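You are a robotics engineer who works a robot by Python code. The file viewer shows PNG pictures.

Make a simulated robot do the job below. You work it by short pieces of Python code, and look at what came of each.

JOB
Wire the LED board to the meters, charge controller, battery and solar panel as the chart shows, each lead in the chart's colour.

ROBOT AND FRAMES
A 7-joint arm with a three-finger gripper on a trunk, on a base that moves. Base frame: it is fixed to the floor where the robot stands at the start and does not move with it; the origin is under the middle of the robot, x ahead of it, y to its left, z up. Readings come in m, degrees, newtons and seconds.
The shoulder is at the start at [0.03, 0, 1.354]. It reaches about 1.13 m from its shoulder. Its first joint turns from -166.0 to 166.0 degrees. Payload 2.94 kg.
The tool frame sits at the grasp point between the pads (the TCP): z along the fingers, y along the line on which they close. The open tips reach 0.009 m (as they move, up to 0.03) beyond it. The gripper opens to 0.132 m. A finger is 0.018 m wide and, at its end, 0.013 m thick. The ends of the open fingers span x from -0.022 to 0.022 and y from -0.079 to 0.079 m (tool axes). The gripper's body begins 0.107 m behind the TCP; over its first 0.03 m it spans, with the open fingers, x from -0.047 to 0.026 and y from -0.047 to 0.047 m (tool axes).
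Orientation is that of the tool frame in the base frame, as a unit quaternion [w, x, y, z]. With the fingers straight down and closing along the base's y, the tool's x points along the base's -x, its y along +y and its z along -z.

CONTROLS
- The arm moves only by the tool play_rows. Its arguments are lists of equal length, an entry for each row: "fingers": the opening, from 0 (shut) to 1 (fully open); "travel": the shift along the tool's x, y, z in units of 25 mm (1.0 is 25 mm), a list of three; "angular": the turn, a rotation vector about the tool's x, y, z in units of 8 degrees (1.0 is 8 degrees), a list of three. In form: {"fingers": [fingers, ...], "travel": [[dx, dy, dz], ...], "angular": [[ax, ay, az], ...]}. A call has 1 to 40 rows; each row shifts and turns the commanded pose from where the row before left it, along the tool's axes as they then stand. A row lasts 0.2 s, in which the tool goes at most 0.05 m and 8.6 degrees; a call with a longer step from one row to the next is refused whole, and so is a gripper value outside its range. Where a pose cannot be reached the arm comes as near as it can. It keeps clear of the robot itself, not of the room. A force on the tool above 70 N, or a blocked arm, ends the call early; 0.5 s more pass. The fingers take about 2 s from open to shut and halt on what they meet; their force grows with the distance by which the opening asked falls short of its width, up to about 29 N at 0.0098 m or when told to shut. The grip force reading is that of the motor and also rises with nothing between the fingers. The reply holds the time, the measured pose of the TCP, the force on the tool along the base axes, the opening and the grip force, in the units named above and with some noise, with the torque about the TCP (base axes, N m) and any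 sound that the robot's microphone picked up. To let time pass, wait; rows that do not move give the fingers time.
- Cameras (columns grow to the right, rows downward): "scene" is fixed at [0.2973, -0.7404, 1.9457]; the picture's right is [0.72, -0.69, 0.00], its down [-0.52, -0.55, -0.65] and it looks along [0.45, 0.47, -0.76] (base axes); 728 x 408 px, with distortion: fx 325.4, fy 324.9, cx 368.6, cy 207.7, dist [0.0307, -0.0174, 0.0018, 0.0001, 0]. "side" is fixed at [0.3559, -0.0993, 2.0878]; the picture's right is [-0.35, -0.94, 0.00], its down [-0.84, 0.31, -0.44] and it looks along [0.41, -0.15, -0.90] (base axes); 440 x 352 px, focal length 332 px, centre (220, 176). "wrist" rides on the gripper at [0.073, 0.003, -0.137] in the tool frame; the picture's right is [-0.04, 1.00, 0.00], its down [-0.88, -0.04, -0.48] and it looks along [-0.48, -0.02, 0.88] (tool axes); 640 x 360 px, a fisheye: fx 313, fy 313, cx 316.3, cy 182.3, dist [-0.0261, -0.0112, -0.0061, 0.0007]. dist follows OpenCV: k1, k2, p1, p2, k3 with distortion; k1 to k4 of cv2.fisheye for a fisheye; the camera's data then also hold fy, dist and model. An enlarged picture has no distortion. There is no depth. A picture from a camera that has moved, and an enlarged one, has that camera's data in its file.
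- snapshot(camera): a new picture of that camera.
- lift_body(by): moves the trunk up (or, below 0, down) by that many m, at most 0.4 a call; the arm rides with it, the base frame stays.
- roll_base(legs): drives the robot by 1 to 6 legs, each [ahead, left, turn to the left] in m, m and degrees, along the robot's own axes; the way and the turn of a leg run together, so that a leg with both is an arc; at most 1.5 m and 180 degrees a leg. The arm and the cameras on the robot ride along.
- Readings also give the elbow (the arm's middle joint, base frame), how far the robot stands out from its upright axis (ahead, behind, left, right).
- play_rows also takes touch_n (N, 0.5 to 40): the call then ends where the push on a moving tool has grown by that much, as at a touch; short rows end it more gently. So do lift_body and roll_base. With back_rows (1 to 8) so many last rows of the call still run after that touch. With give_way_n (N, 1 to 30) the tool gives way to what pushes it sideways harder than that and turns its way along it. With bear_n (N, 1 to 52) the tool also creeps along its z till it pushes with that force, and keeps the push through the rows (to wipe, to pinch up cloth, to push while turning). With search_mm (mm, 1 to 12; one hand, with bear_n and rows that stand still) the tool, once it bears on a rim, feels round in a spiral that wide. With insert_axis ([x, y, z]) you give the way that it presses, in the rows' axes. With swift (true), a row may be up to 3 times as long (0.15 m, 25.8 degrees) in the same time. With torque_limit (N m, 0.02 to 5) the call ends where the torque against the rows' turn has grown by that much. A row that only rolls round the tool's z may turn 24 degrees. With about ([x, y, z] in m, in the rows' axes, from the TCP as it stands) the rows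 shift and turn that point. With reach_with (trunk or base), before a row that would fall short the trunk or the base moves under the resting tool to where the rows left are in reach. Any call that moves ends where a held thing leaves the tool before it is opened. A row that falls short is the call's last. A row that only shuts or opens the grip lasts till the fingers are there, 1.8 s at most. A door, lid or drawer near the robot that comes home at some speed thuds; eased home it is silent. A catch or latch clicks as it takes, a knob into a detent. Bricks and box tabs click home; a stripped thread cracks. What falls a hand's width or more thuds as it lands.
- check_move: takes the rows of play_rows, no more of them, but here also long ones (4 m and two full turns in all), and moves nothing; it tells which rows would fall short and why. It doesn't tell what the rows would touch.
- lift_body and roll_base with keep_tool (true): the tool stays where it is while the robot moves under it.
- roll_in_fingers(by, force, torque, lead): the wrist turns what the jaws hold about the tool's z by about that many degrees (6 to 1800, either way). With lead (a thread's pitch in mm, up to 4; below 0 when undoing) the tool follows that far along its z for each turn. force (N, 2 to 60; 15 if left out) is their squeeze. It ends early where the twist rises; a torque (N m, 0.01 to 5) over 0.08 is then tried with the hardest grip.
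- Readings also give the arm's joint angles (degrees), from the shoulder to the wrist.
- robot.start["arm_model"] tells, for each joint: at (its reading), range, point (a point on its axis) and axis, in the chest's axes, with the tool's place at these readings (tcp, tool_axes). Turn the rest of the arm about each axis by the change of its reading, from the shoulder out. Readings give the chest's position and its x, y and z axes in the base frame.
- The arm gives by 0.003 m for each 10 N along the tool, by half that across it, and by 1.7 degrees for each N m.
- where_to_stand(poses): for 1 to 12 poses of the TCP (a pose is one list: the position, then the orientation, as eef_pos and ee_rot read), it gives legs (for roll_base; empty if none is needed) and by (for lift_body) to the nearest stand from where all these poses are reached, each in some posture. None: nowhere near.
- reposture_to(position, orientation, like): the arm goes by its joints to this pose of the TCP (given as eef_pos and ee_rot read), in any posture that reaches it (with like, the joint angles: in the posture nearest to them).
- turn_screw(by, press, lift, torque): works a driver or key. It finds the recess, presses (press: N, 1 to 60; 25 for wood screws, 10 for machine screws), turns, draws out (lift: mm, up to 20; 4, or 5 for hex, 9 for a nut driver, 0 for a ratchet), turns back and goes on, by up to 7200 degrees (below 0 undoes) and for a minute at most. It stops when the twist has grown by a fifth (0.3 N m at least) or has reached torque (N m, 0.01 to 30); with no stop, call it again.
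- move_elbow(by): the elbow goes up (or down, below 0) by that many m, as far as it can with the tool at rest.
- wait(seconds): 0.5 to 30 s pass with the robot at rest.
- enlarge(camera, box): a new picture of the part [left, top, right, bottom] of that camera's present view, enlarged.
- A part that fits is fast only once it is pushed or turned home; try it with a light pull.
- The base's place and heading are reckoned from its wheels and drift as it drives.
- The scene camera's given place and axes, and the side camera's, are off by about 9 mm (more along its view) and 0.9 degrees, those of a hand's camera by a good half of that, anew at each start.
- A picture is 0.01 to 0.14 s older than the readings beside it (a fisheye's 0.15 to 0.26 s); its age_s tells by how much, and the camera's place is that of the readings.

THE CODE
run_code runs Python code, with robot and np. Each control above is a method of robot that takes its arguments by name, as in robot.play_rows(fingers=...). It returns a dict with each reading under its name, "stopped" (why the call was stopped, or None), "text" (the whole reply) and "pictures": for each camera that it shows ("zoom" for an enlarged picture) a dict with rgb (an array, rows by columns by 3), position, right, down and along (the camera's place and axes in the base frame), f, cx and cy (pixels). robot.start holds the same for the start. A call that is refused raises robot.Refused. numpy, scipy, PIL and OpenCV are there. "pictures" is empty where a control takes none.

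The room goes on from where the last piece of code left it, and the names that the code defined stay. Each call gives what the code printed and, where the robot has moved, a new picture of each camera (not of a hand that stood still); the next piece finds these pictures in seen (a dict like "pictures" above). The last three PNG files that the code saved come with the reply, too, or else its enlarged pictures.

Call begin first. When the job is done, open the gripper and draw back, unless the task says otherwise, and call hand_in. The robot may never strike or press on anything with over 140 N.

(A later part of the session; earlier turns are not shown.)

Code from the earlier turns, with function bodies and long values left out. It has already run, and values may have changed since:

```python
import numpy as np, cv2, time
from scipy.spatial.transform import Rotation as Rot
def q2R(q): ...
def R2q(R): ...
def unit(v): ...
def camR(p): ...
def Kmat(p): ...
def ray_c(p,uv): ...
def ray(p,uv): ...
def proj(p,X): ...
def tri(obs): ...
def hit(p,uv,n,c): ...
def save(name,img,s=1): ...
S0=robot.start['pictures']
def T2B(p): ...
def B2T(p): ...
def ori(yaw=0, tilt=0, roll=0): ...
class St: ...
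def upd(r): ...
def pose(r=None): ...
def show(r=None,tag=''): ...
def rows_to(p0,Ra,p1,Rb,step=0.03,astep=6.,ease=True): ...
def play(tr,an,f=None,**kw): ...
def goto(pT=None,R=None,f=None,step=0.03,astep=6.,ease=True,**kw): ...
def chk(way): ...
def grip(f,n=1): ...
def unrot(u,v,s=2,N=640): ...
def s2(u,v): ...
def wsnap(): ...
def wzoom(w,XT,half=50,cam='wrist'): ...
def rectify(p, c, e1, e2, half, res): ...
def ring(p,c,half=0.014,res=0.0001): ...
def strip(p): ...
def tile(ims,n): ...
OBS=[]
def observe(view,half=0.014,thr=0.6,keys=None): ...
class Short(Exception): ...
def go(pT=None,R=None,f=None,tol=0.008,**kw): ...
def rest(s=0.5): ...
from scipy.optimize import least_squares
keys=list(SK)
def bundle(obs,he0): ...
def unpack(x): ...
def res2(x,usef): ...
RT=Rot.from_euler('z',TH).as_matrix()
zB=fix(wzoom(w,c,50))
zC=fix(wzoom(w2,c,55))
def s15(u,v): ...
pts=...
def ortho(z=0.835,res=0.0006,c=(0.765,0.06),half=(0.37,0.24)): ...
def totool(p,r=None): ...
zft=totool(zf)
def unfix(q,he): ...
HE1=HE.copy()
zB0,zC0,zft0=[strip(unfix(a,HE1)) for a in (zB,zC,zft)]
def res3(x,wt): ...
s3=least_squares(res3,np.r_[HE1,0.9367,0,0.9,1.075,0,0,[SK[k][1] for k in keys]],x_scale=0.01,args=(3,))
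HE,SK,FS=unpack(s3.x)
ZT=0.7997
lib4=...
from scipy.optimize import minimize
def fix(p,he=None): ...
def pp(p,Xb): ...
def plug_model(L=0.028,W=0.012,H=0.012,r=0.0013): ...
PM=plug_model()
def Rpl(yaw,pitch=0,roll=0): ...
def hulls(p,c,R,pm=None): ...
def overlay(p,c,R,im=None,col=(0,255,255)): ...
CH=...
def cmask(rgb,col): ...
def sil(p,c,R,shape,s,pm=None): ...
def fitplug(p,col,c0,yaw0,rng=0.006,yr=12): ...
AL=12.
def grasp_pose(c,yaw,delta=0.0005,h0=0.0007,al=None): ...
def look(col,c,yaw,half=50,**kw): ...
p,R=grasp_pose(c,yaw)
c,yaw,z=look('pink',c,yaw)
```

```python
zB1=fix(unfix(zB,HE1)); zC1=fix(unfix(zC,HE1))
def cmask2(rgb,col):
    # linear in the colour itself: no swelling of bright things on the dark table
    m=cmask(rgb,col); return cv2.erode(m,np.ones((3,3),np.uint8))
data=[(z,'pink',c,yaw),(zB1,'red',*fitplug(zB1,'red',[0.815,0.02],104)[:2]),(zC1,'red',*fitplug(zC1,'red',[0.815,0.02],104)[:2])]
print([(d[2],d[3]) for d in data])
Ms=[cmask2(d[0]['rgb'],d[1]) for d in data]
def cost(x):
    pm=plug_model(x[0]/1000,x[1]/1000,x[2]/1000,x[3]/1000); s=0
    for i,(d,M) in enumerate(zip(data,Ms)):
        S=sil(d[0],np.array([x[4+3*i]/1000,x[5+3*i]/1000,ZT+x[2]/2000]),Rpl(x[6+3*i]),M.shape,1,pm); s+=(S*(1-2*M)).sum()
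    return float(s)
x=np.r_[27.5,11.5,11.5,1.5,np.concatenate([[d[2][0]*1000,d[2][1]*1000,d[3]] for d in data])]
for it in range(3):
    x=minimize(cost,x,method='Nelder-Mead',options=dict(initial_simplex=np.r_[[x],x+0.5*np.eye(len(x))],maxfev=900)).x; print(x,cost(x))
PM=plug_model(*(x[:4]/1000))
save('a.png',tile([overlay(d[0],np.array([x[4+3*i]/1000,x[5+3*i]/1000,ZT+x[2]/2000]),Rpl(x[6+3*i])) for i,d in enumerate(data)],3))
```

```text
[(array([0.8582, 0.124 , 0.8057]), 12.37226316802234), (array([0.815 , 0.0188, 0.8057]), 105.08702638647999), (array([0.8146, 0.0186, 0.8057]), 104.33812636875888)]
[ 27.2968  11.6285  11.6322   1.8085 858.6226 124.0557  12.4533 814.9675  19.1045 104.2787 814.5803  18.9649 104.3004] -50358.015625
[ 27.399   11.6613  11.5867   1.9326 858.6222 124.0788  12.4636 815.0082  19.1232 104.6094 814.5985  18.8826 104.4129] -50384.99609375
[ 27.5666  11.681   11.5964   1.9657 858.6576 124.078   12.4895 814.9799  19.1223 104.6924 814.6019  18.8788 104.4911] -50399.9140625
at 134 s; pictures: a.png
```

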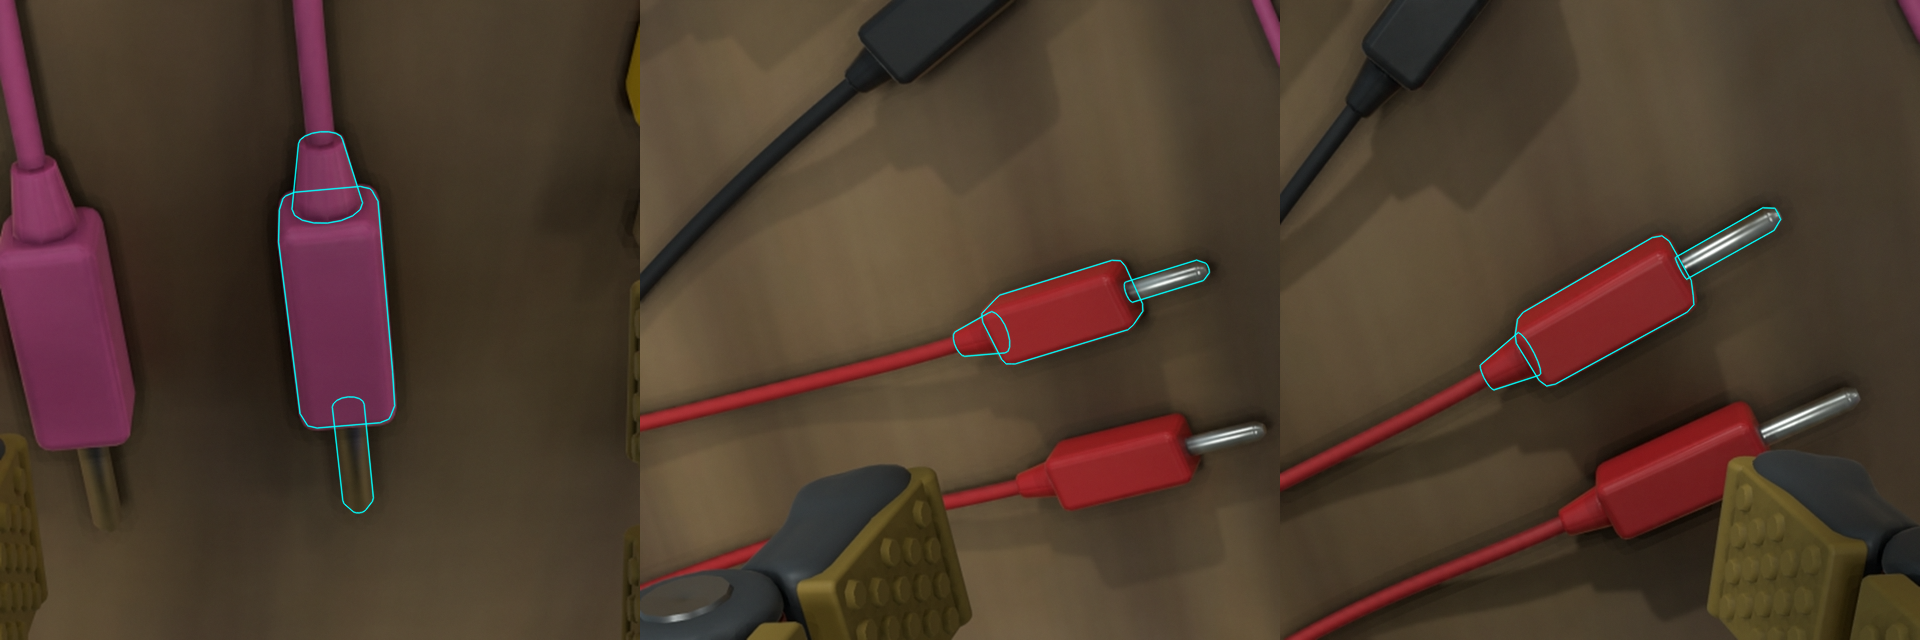

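```python
lib5 = r'''
PM=plug_model(0.0278,0.0118,0.0118,0.002)
_cm=cmask
def cmask(rgb,col): return cv2.erode(_cm(rgb,col),np.ones((3,3),np.uint8))
def fine(pT,R,tol=0.0007,atol=0.45,n=6,wts=(1,1,1)):
    for i in range(n+1):
        rest(); p,Rn=pose(); e=np.array(pT)-B2T(p); rv=Rot.from_matrix(Rn.T@R).as_rotvec()
        if (np.abs(e*np.array(wts)).max()<=tol and np.degrees(np.linalg.norm(rv))<=atol) or i==n: break
        g=1.0 if np.abs(e).max()>0.0025 else 0.7
        r=play([(Rn.T@T2B(e)*g/0.025).tolist()],[(np.degrees(rv)*g/8).tolist()])
        if r['stopped']: print(r['stopped']); break
    return e
def hand_zoom(): return fix(robot.enlarge(camera='wrist',box=[262,112,372,222])['pictures']['zoom'])
def cam_zoom(cam,XT,half=25):
    p=S0[cam]; uv=proj(p,T2B(XT)); H,W=p['rgb'].shape[:2]; hw=half*W/H
    return robot.enlarge(camera=cam,box=[int(uv[0]-hw),int(uv[1]-half),int(uv[0]+hw),int(uv[1]+half)])['pictures']['zoom']
'''
open('lib5.py','w').write(lib5); exec(lib5)
c,yaw,z=look('pink',c,yaw)
p,R=grasp_pose(c,yaw,delta=0.0)
grip(0.17)
go(p+[0,0,0.015],R); print(fine(p+[0,0,0.015],R))
go(p+[0,0,0.001],R,step=0.005); print(fine(p,R,tol=0.0006)); show()
z=hand_zoom(); save('a.png',overlay(z,c,Rpl(yaw)),1.5)
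zs=cam_zoom('scene',c+[0,0,0.03],34); save('b.png',zs['rgb'],1.5)
```

```text
plug pink [0.8584 0.124  0.8057] 12.4 fill 0.985
[ 0.0004  0.0006 -0.0001]
[ 0.0017 -0.      0.    ]
 t 149.8 pT [0.8434 0.1211 0.8338] yaw/roll/tilt [12.3 -0.1 12. ] FT [ 0.7 -0.3  0.5] gap 0.0223 grip 0.0 stop None
at 150 s; pictures: scene, wrist, side, a.png, b.png
```

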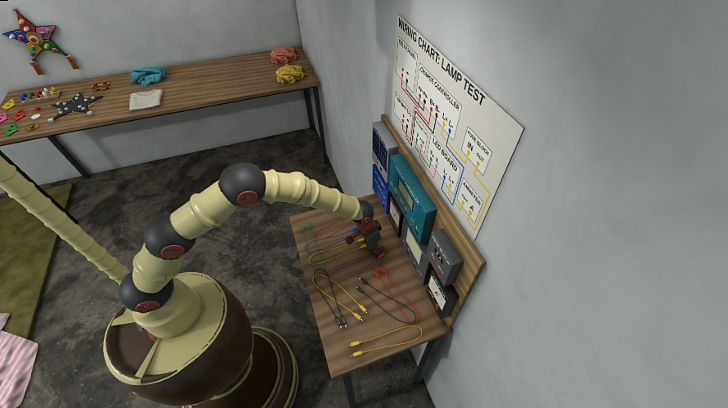

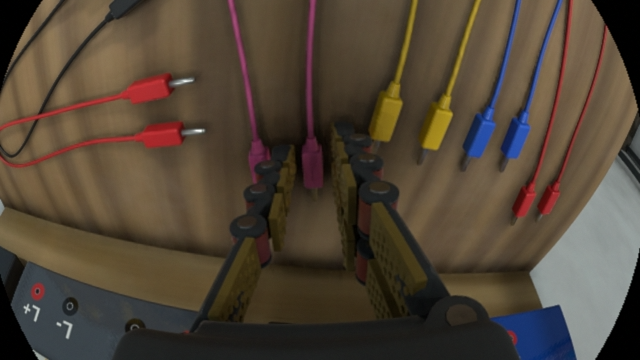

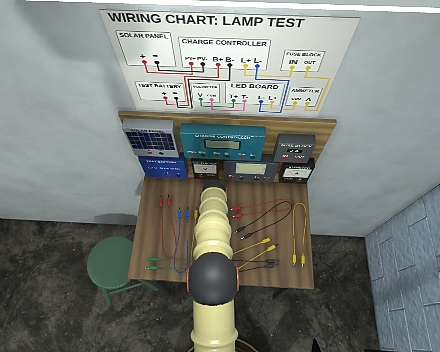

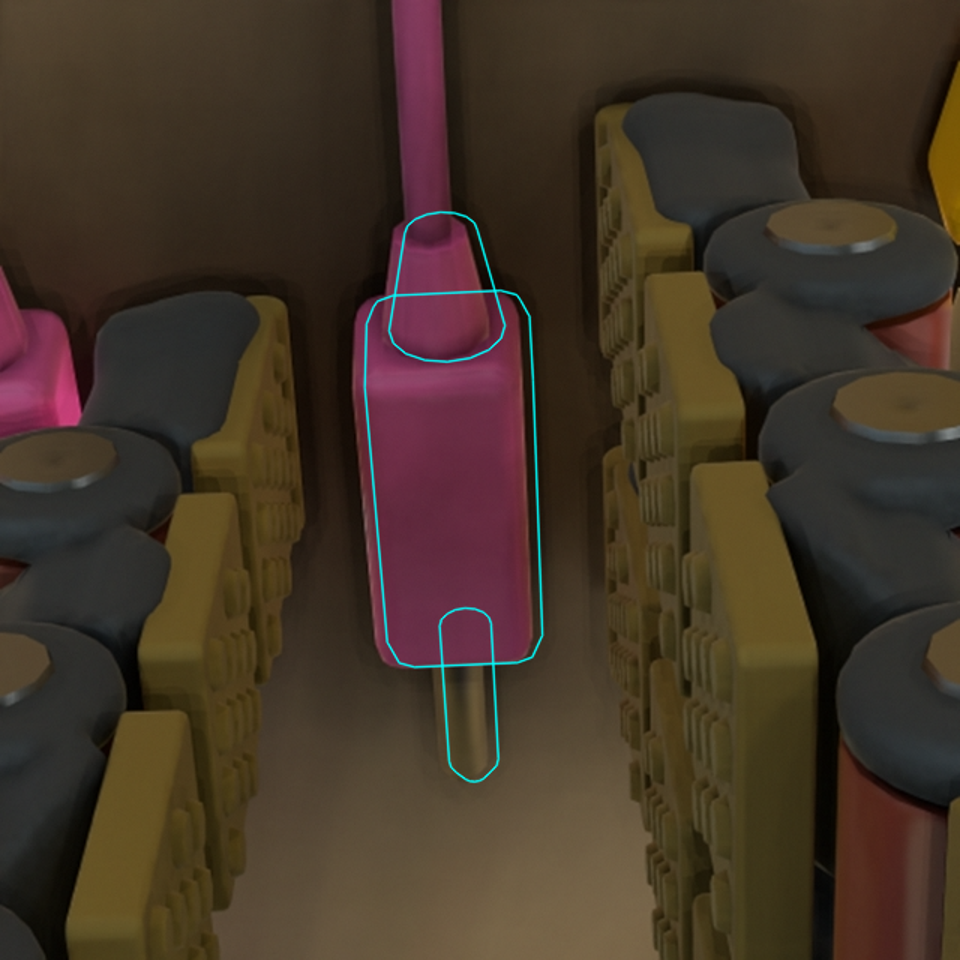

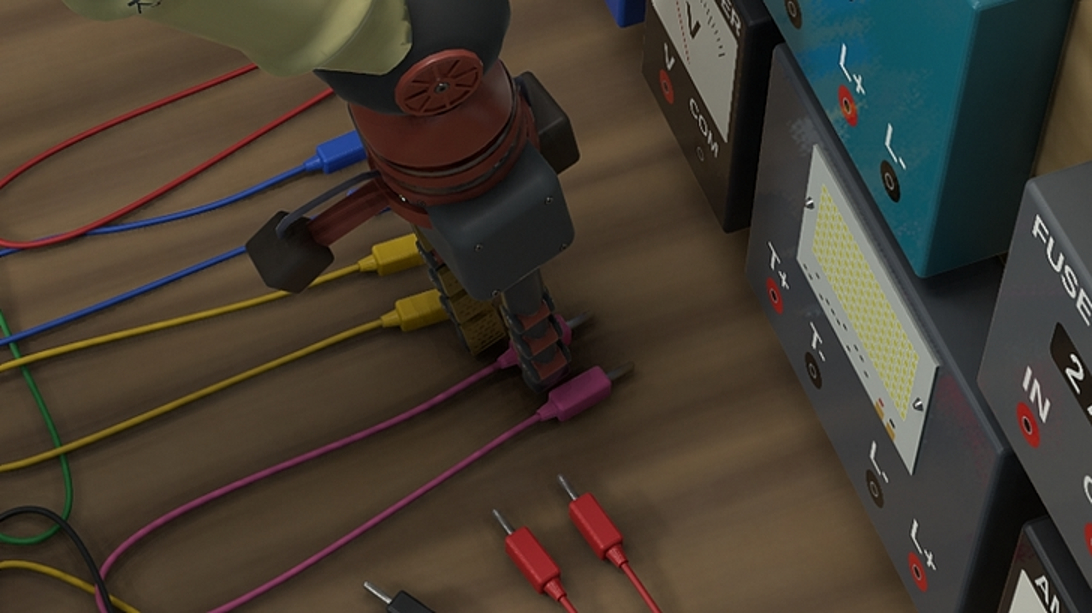

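```python
def in_tool(c,Rp,r=None):
    p,R=pose(r); return R.T@(T2B(c)-p),R.T@RT@Rp
def from_tool(ct,Rt,r=None):
    p,R=pose(r); return B2T(p+R@ct),RT.T@R@Rt
for i in range(5):
    z=hand_zoom(); c,yaw,q=fitplug(z,'pink',c,yaw,rng=0.002,yr=0)
    p,R=grasp_pose(c,yaw,delta=-0.0005); e=p-B2T(pose()[0]); print(c,yaw,q,e)
    if abs(e[0])<0.0007 and abs(e[1])<0.001 and abs(e[2])<0.0006: break
    goto(B2T(pose()[0])+e*0.8,R); rest(); show()
ct0,Rt0=in_tool(c,Rpl(yaw)); print(ct0)
grip(0.0); r=rest(); show(); print(r['wrist_torque'])
z=hand_zoom(); save('a.png',overlay(z,c,Rpl(yaw)),1.5)
```

```text
[0.8585 0.1231 0.8057] 12.402895926766778 0.9559627175331116 [ 0.0023 -0.0008  0.    ]
 t 150.8 pT [0.8452 0.1192 0.8325] yaw/roll/tilt [12.3 -0.1 12. ] FT [ 0.   0.2 -0.6] gap 0.0223 grip 0.0 stop None
[0.8564 0.1231 0.8057] 12.539025733791561 0.9444670677185059 [-0.0016  0.0011  0.0013]
 t 151.8 pT [0.8457 0.1197 0.8357] yaw/roll/tilt [12.6 -0.  11.9] FT [ 0.6  0.4 -0.1] gap 0.0223 grip 0.1 stop None
[0.8568 0.1241 0.8057] 12.371565529649965 0.9509236812591553 [-0.0017  0.0016 -0.0019]
 t 152.9 pT [0.8421 0.1221 0.8345] yaw/roll/tilt [12.2  0.  11.8] FT [-0.8 -0.5 -0.3] gap 0.0223 grip 0.0 stop None
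[0.857  0.1222 0.8057] 12.040344529488502 0.9535857439041138 [ 0.002  -0.0027 -0.0007]
 t 154.0 pT [0.8457 0.1211 0.8329] yaw/roll/tilt [12.3  0.2 12.3] FT [0.1 0.4 0.6] gap 0.0223 grip 0.1 stop None
[0.8569 0.1237 0.8057] 12.395908856566983 0.9537381529808044 [-0.0017 -0.0003  0.0009]
 t 154.9 pT [0.8438 0.1199 0.8337] yaw/roll/tilt [12.3 -0.2 12.1] FT [-0.3  0.7 -0.1] gap 0.0223 grip 0.0 stop None
[-0.0075  0.0009  0.0302]
 t 156.6 pT [0.8439 0.1195 0.8337] yaw/roll/tilt [12.2 -0.1 12. ] FT [-0.2  1.2 -0.1] gap 0.012 grip 29.0 stop None
[0.02, 0.0, -0.04]
at 157 s; pictures: scene, wrist, side, a.png
```

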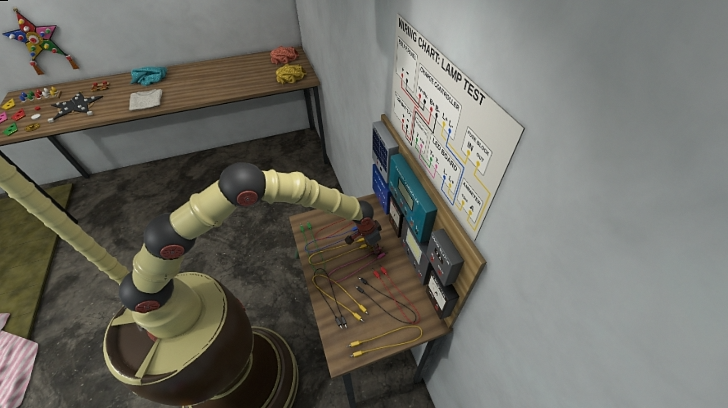

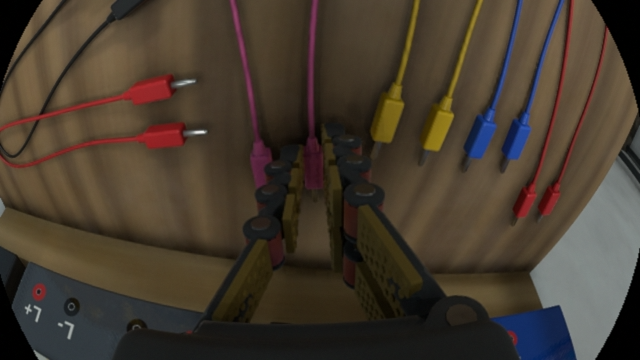

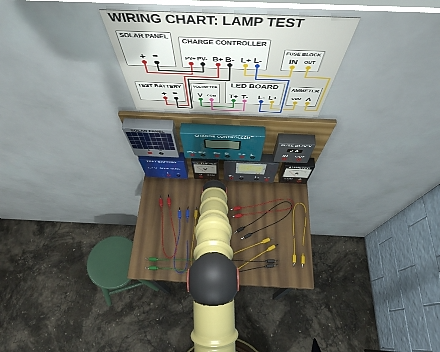

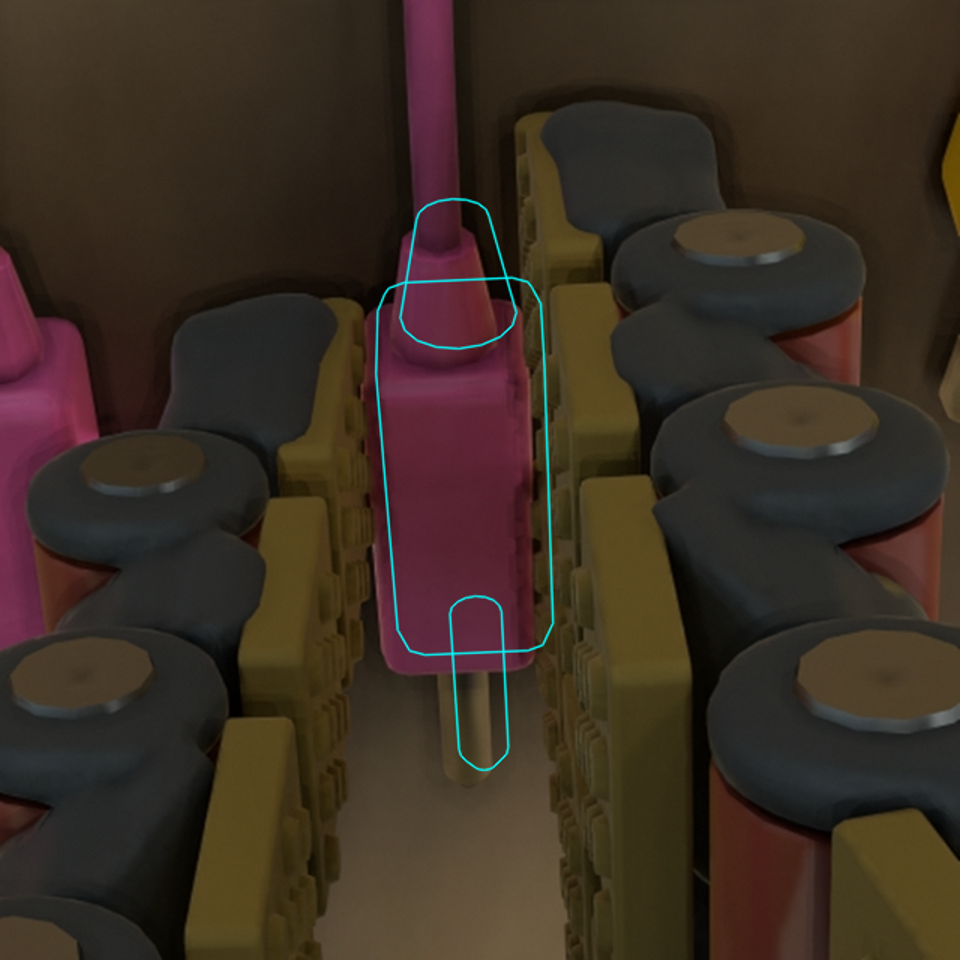

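```python
lib6 = r'''
def totool(p,r=None):
    p0,R=pose(r); q=dict(p); q['position']=R.T@(p['position']-p0)
    for k in ('right','down','along'): q[k]=R.T@p[k]
    return q
def in_tool(c,Rp,r=None):
    p,R=pose(r); return R.T@(T2B(c)-p),R.T@RT@Rp
def from_tool(ct,Rt,r=None):
    p,R=pose(r); return B2T(p+R@ct),RT.T@R@Rt
def Rnom(al): return (RT.T@ori(0,al)).T      # plug axes in the tool frame
def fit_held(z,col,ct,Rt,free=(0,1,3)):
    # free: 0 along, 1 across, 2 up, 3 yaw, 4 pitch, 5 roll (plug axes)
    m=cmask(z['rgb'],col); c0,R0_=from_tool(ct,Rt)
    def mk(x):
        v=np.zeros(6); v[list(free)]=x
        return c0+R0_@v[:3]/1000,R0_@Rpl(*v[3:])
    def cost(x):
        c,R=mk(x); return float((sil(z,c,R,m.shape,1)*(1-2*m)).sum())
    x=np.zeros(len(free)); sc=np.array([1,1,1,2,2,2.])[list(free)]
    for s_ in (1.5,0.5):
        x=minimize(cost,x,method='Nelder-Mead',options=dict(initial_simplex=np.r_[[x],x+np.diag(sc*s_)],xatol=0.03,fatol=2)).x
    c,R=mk(x); S=sil(z,c,R,m.shape,1)
    return (*in_tool(c,R),x,float((S*m).sum()/S.sum()),overlay(z,c,R))
'''
open('lib6.py','w').write(lib6); exec(lib6)
z=hand_zoom(); ct,Rt,x,q,im1=fit_held(z,'pink',ct0,Rt0); print(ct,x,q)
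p0=B2T(pose()[0]); go(p0+[0,0,0.02],None,step=0.006); go(p0+[0,0,0.085],None,step=0.02); r=rest(); show()
z=hand_zoom(); ct1,Rt1,x,q,im2=fit_held(z,'pink',ct,Rt); print(ct1,x,q)
save('a.png',tile([im1,im2],2))
zs=cam_zoom('scene',from_tool(ct,Rt)[0],34); save('b.png',zs['rgb'],1.5)
```

```text
[-0.0092  0.0001  0.0306] [ 1.796  -0.8993 -0.1649] 0.8318749666213989
 t 160.3 pT [0.8434 0.1204 0.9171] yaw/roll/tilt [12.3 -0.1 12. ] FT [ 0.1  0.4 -0.1] gap 0.012 grip 29.1 stop None
[-0.0105  0.001   0.0309] [ 1.2979  0.9041 -0.0454] 0.8475048542022705
at 160 s; pictures: scene, wrist, side, a.png, b.png
```

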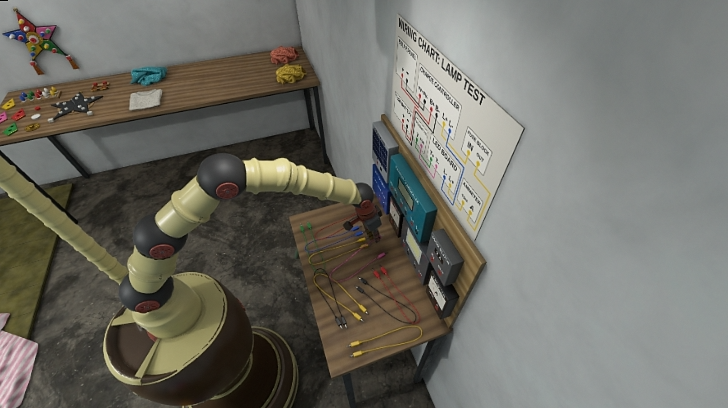

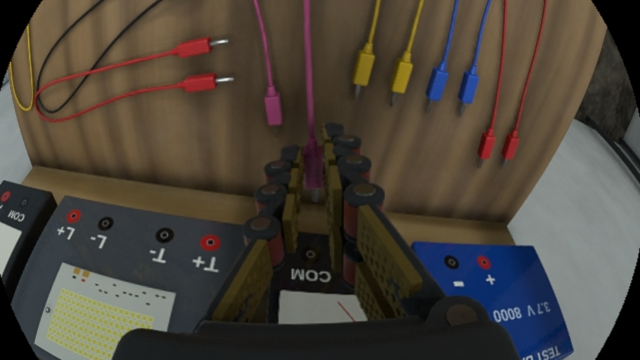

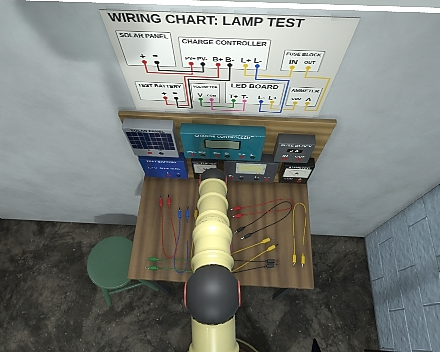

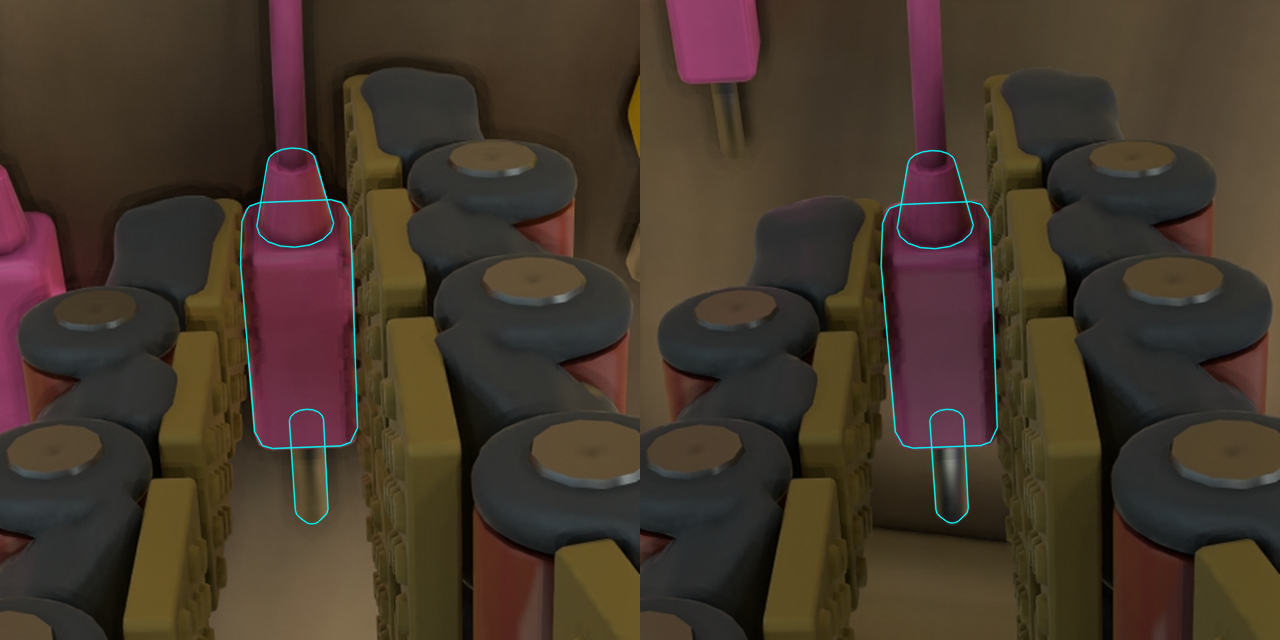

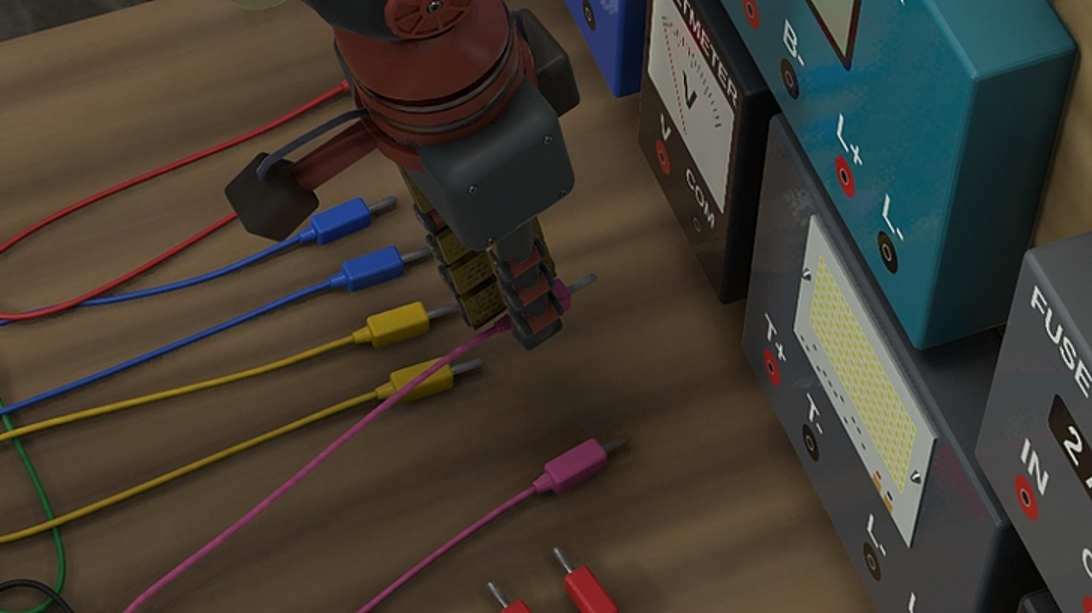

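```python
CT=[]
def samp():
    w=wsnap(); q=totool(w); CT.append(np.r_[q['position'],q['right'],q['down'],q['along']]); print(CT[-1])
samp(); rest(); samp()
def tool_for(tipT,ct,Rt,Rp=np.eye(3)):
    R=RT@Rp@Rt.T; tip_t=ct+Rt@np.array([0.030,0,0])
    return np.array(tipT)-B2T(R@tip_t),R
ct=np.array([-0.0095,0,0.0305]); Rt=Rnom(12)
p,R=tool_for(SK['vCOM']+[-0.03,0,0],ct,Rt); print(p)
go(p,R,step=0.015); samp(); rest(); samp(); show()
p,R=tool_for(SK['vCOM']+[-0.015,0,0],ct,Rt)
go(p,R,step=0.005); samp(); rest(); samp(); show()
z=hand_zoom(); im=overlay(z,*from_tool(ct,Rt)); u=pp(z,T2B(SK['vCOM']))[0]; cv2.circle(im,(int(u[0]),int(u[1])),5,(0,255,0),1); save('a.png',im,1.5)
zs=cam_zoom('scene',from_tool(ct,Rt)[0]+[0,0,0.08],45); save('b.png',zs['rgb'],1.5)
```

```text
[ 0.0722  0.0046 -0.1385 -0.0442  0.999   0.0015 -0.8784 -0.0381 -0.4762 -0.4757 -0.0223  0.8794]
[ 0.0722  0.0045 -0.1387 -0.0441  0.999   0.0015 -0.8784 -0.0381 -0.4763 -0.4758 -0.0223  0.8793]
[0.8616 0.1349 0.9276]
[ 0.0756  0.0023 -0.1372 -0.0428  0.9991 -0.0012 -0.8779 -0.0382 -0.4774 -0.4769 -0.0193  0.8788]
[ 0.0754  0.0021 -0.1373 -0.0424  0.9991 -0.0031 -0.8786 -0.0388 -0.4759 -0.4757 -0.0175  0.8795]
 t 162.6 pT [0.8636 0.1366 0.9284] yaw/roll/tilt [-0.1 -0.3 11.9] FT [ 0.1  0.  -0.5] gap 0.012 grip 29.0 stop None
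[ 0.0732  0.0049 -0.1371 -0.0415  0.9991  0.0022 -0.8791 -0.0356 -0.4752 -0.4748 -0.0216  0.8798]
[ 0.0732  0.005  -0.1371 -0.0416  0.9991  0.0022 -0.8793 -0.0356 -0.475  -0.4746 -0.0217  0.88  ]
 t 164.6 pT [0.8745 0.1331 0.928 ] yaw/roll/tilt [-0.   0.4 12.1] FT [-0.2 -0.1 -0.7] gap 0.012 grip 29.2 stop None
at 165 s; pictures: scene, wrist, side, a.png, b.png
```

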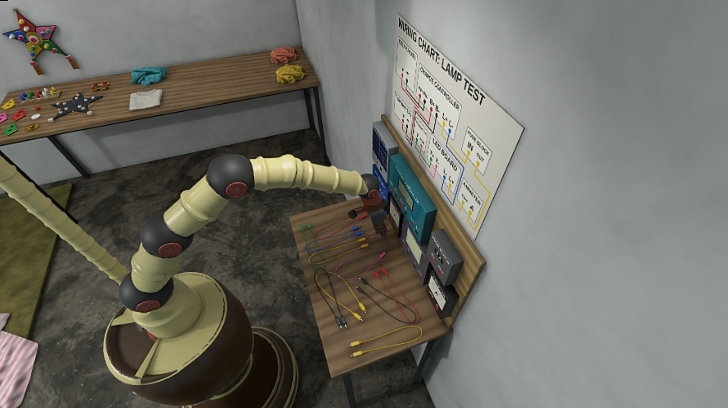

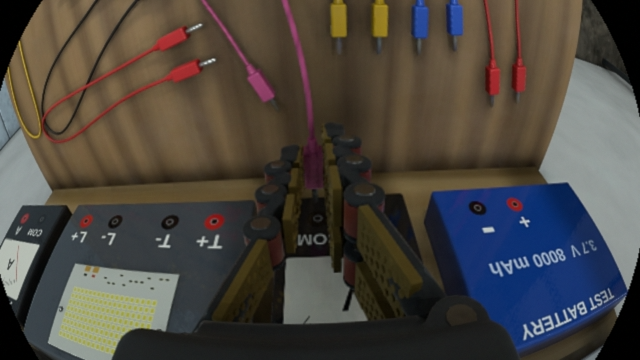

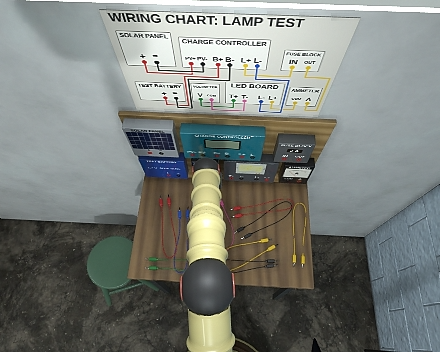

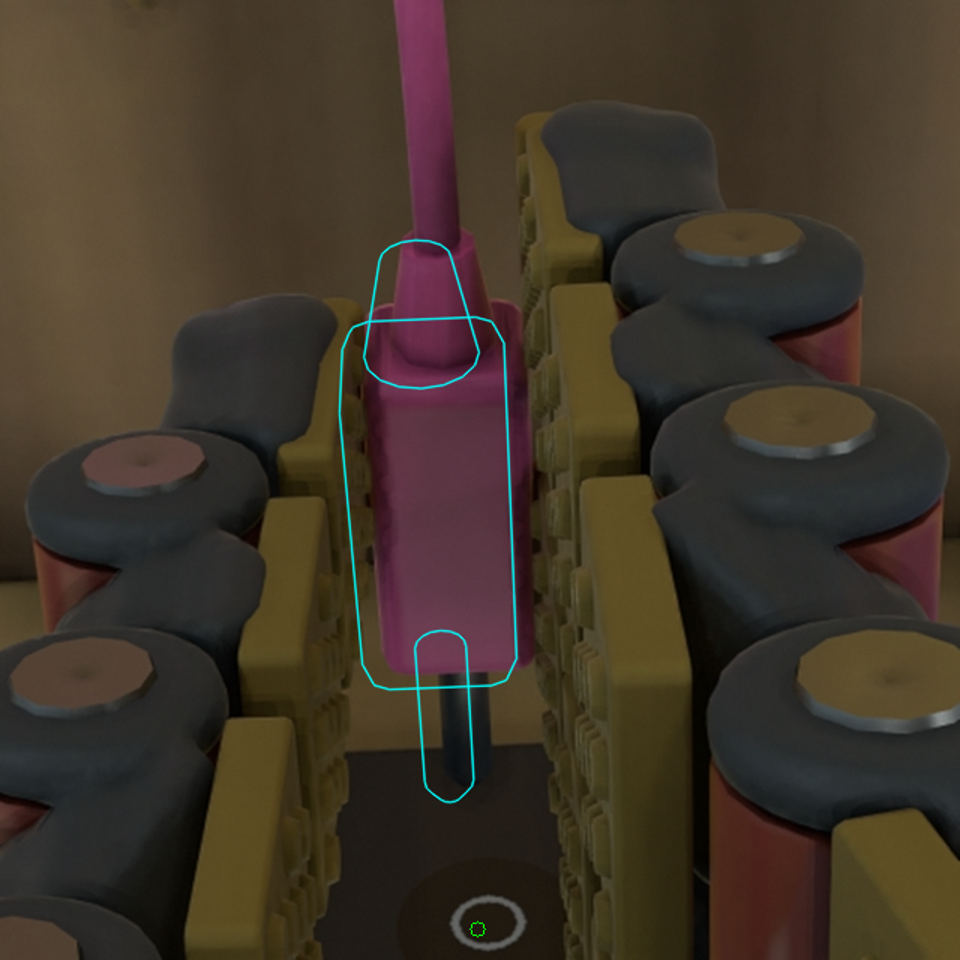

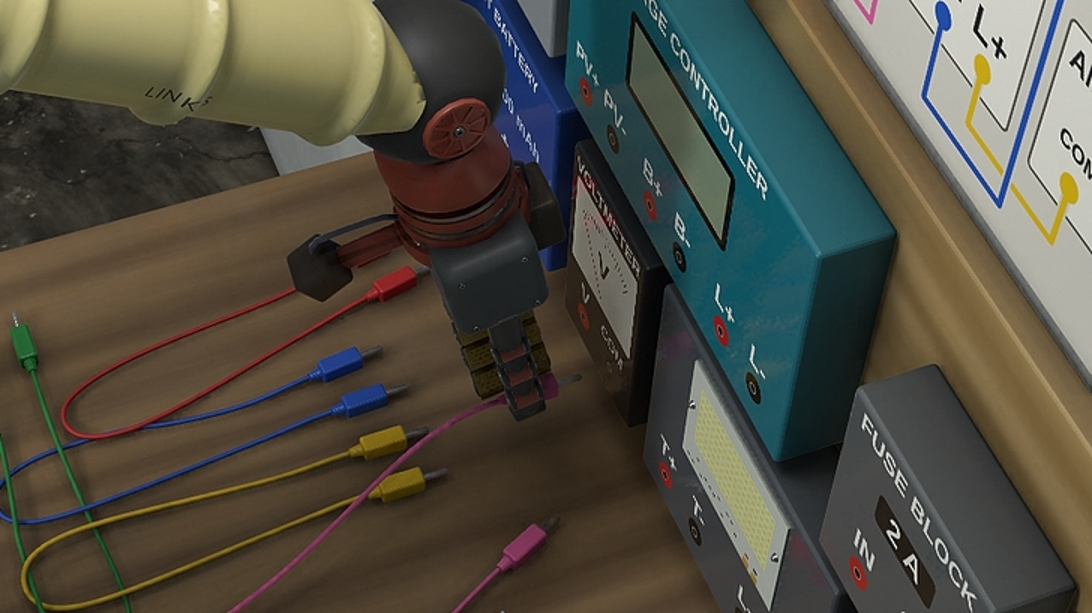

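```python
q=totool(S0['wrist'],robot.start); print(strip(q))
A_=np.array(CT); print(A_.mean(0))
lib7 = r'''
PN=np.array([0.073,0.003,-0.137])
U_,_,V_=np.linalg.svd(np.array([[-0.0437,0.999,0.0003],[-0.8788,-0.0385,-0.4757],[-0.4752,-0.0207,0.8796]]).T); RN=U_@V_
PC=PN+RN@HE[3:6]; RC=RN@Rot.from_rotvec(HE[:3]).as_matrix()
def tpose(z):
    R=camR(z)@RC.T; return z['position']-R@PC,R
def in_tool(c,Rp,z):
    p,R=tpose(z); return R.T@(T2B(c)-p),R.T@RT@Rp
def from_tool(ct,Rt,z):
    p,R=tpose(z); return B2T(p+R@ct),RT.T@R@Rt
def fit_held(z,col,ct,Rt,free=(0,1,3)):
    m=cmask(z['rgb'],col); c0,R0_=from_tool(ct,Rt,z)
    def mk(x):
        v=np.zeros(6); v[list(free)]=x
        return c0+R0_@v[:3]/1000,R0_@Rpl(*v[3:])
    def cost(x):
        c,R=mk(x); return float((sil(z,c,R,m.shape,1)*(1-2*m)).sum())
    x=np.zeros(len(free)); sc=np.array([1,1,1,2,2,2.])[list(free)]
    for s_ in (1.5,0.5):
        x=minimize(cost,x,method='Nelder-Mead',options=dict(initial_simplex=np.r_[[x],x+np.diag(sc*s_)],xatol=0.03,fatol=2)).x
    c,R=mk(x); S=sil(z,c,R,m.shape,1)
    return (*in_tool(c,R,z),x,float((S*m).sum()/S.sum()),overlay(z,c,R))
def hand_zoom(box=(258,118,374,234)): return fix(robot.enlarge(camera='wrist',box=list(box))['pictures']['zoom'])
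USED=set()
def moved(z,x,piv):
    q=dict(z); D=Rot.from_rotvec(x[3:]).as_matrix()
    q['position']=piv+D@(z['position']-piv)+x[:3]
    for k in ('right','down','along'): q[k]=D@z[k]
    return q
def localize(key,z,nmax=4,verbose=True):
    # corrects the camera pose of picture z (hand at rest) from the rings that can be seen
    w=wsnap(); obs=[]
    uv=pp(z,T2B(SK[key]))[0]
    if key not in USED and 0<uv[0]<640 and 0<uv[1]<640:
        X,s,im,l=ring(z,SK[key],0.008)
        if s>0.7: obs.append((key,ray(z,pp(z,T2B(X))[0]),2.0))
    cand=[k for k in SK if k not in USED and k!=key and 0.045<np.linalg.norm(SK[k]-SK[key])<0.27]
    cand.sort(key=lambda k:abs(np.linalg.norm(SK[k]-SK[key])-0.11))
    n=0
    for k in cand:
        uv=proj(fix(w),T2B(SK[k]))
        if not(60<uv[0]<580 and 12<uv[1]<310) or (205<uv[0]<420 and uv[1]>230) or (245<uv[0]<385 and uv[1]>120): continue
        zz=fix(wzoom(w,SK[k],45)); X,s,im,l=ring(zz,SK[k],0.009)
        if s>0.8:
            obs.append((k,camR(z)@ray_c(zz,pp(zz,T2B(X))[0]),1.0)); n+=1
            if n>=nmax: break
    piv=z['position']
    def res(x):
        D=Rot.from_rotvec(x[3:]).as_matrix()
        out=[np.cross(T2B(SK[k])-(piv+x[:3]),D@d)*wt/0.00025 for k,d,wt in obs]
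        return np.r_[np.concatenate(out) if out else [],x[:3]/0.0009,x[3:]/np.radians(0.2)]
    s=least_squares(res,np.zeros(6),x_scale=0.001)
    if verbose: print('loc',[o[0] for o in obs],'shift',np.round(B2T(s.x[:3])*1000,1),'rms',round(float(np.sqrt((s.fun[:-6]**2).mean()))*0.25,2) if obs else None)
    return moved(z,s.x,piv)
def tip_err(key,z,ct,Rt):
    c,R=from_tool(ct,Rt,z); tip=c+R@np.array([0.030,0,0]); e=Rot.from_matrix(R).as_euler('ZYX',degrees=True)
    return tip-SK[key],np.array([e[0],-e[1],e[2]])
def rel(dT,n=1,**kw):
    R=pose()[1]; v=(R.T@T2B(dT)/n/0.025).tolist()
    return play([v]*n,[[0,0,0]]*n,**kw)
'''
open('lib7.py','w').write(lib7); exec(lib7)
z=hand_zoom(); ct,Rt,x,q,im=fit_held(z,'pink',ct,Rt,free=(0,1)); print(ct,x,q)
print(tip_err('vCOM',z,ct,Rt)); z=localize('vCOM',z); e,a=tip_err('vCOM',z,ct,Rt); print(e,a)
for i in range(3):
    rel([-0.008-e[0],-e[1],-e[2]]); rest()
    z=localize('vCOM',hand_zoom()); e,a=tip_err('vCOM',z,ct,Rt); print(e*1000,a); show()
im=overlay(z,*from_tool(ct,Rt,z)); u=pp(z,T2B(SK['vCOM']))[0]; cv2.circle(im,(int(u[0]),int(u[1])),5,(0,255,0),1); save('a.png',im,1.5)
```

```text
{'position': array([ 0.0733,  0.003 , -0.1368]), 'right': array([-0.0447,  0.999 ,  0.0011]), 'down': array([-0.8781, -0.0387, -0.4768]), 'along': array([-0.4764, -0.0223,  0.879 ]), 'f': 313.0, 'cx': 316.3, 'cy': 182.3, 'fy': 313.0, 'dist': array([-0.0261, -0.0112, -0.0061,  0.0007]), 'model': 'fisheye', 'age_s': 0.239}
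[ 0.0736  0.0039 -0.1377 -0.0428  0.9991  0.0005 -0.8786 -0.0374 -0.476  -0.4756 -0.0208  0.8795]
[-0.0084 -0.0002  0.0303] [-1.163  -0.2424] 0.8191465139389038
(array([-0.0186,  0.0001,  0.0004]), array([0.0669, 0.0626, 0.2956]))
loc ['vCOM', 'T-', 'bat-', 'T+', 'bat+'] shift [-0.  -0.5  0.4] rms 0.04
[-0.0184 -0.0008  0.001 ] [-0.014   0.1241  0.23  ]
loc ['vCOM', 'T-', 'bat-', 'T+', 'bat+'] shift [-0.8 -0.5  0.3] rms 0.03
[-7.312  -0.0494  0.7254] [-0.0115 -0.1503  0.2335]
 t 165.8 pT [0.8861 0.1342 0.9275] yaw/roll/tilt [-0.   0.4 12.1] FT [ 0.2 -0.4 -0.6] gap 0.012 grip 29.5 stop None
loc ['vCOM', 'T-', 'bat-', 'T+', 'bat+'] shift [-0.1 -0.2  0. ] rms 0.03
[-8.3988 -0.5969  0.0404] [ 0.0058 -0.139   0.2554]
 t 166.7 pT [0.8845 0.1348 0.9267] yaw/roll/tilt [-0.   0.4 12.1] FT [0.  0.  0.1] gap 0.012 grip 29.0 stop None
loc ['vCOM', 'T-', 'bat-', 'T+', 'bat+'] shift [-0.8 -0.6  0.5] rms 0.04
[-7.4703  0.6468 -0.0165] [-0.0112 -0.0077  0.2152]
 t 167.7 pT [0.8864 0.1352 0.9262] yaw/roll/tilt [-0.   0.4 12.1] FT [-0.4 -0.4 -0.9] gap 0.012 grip 28.9 stop None
at 168 s; pictures: scene, wrist, side, a.png
```

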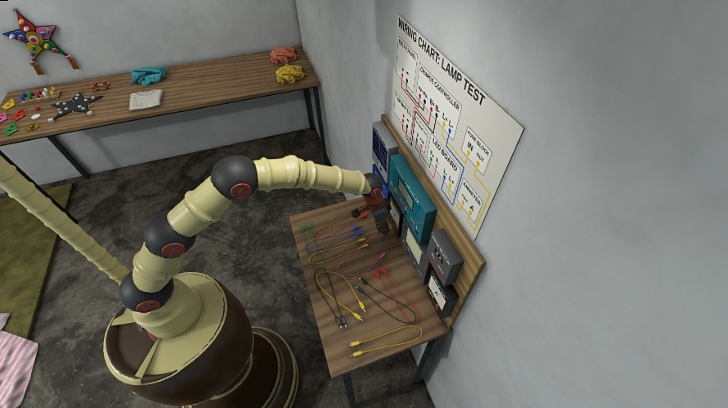

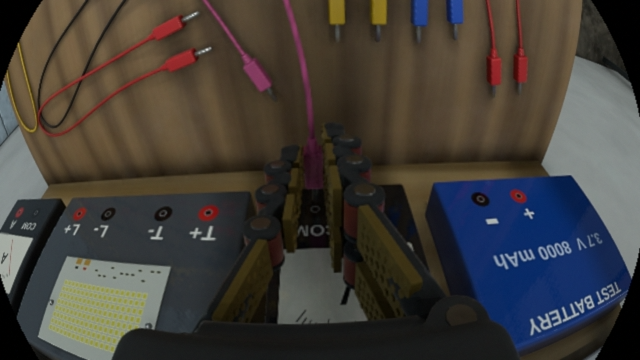

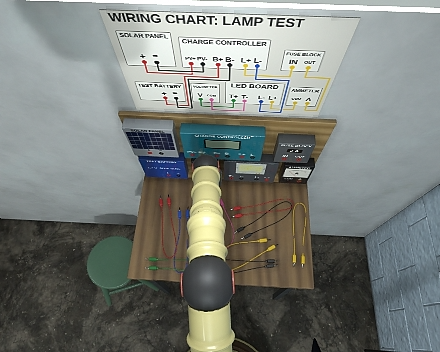

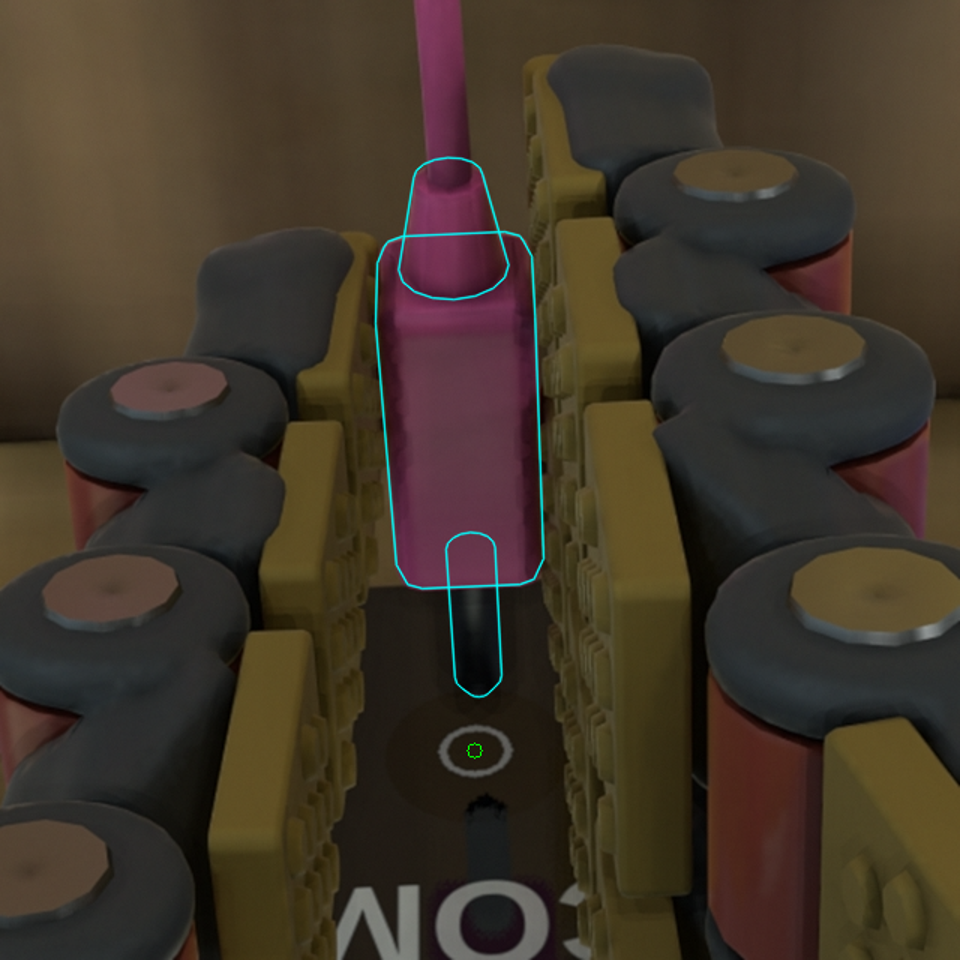

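```python
def status(key,tag=''):
    global z,e,a
    r=rest(); z=localize(key,hand_zoom(),verbose=False); e,a=tip_err(key,z,ct,Rt)
    print(tag,'tip',np.round(e*1000,1),'ang',np.round(a,1),'F',np.round(B2T(r['ft_force']),1),'Tq',np.round(B2T(r['wrist_torque']),2),'gap',r['finger_gap'])
    im=overlay(z,*from_tool(ct,Rt,z)); u=pp(z,T2B(SK[key]))[0]; cv2.circle(im,(int(u[0]),int(u[1])),3,(0,255,0),1); return im
r=rel([0.004,-0.0004,0],2); im1=status('vCOM')
r=rel([0.008,0,0],8,touch_n=4); print(r['text']); im2=status('vCOM')
save('a.png',tile([im1,im2],2))
```

```text
tip [-4.  -0.1  0.4] ang [-0.   0.1  0.3] F [-0.3 -0.6 -0.1] Tq [ 0.01  0.02 -0.01] gap 0.012
t: 170.9
eef_pos: [0.8752, -0.2379, 0.9276]
ee_rot: [0.103, 0.205, 0.973, -0.019]
ft_force: [-1.9, 0.3, 1.5]
wrist_torque: [-0.02, 0.03, -0.05]
finger_gap: 0.012
grip_force: 29.2
joint angles: [17.7, 39.6, 10.5, 72.0, -1.4, 45.6, 7.0]
elbow: [0.4636, -0.1032, 1.3801]
joints allow a turn about the tool's z of: [160.0, -180.0]
trunk travel left (down, up): [-0.159, 0.381]
robot x, y, heading: [0.1081, 0.0011, -0.2]
stands out: [0.799, 0.285, 0.271, 0.282]
chest position: [0.1149, -0.0007, 1.0951]
chest axes: [[1.0, 0.0005, -0.0056], [-0.0005, 1.0, 0.0008], [0.0056, -0.0008, 1.0]]
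 tip [4.2 0.1 0.6] ang [-0.1  0.   0.2] F [-2.  -1.2  0.3] Tq [-0.01  0.03 -0.03] gap 0.012
at 171 s; pictures: scene, wrist, side, a.png
```

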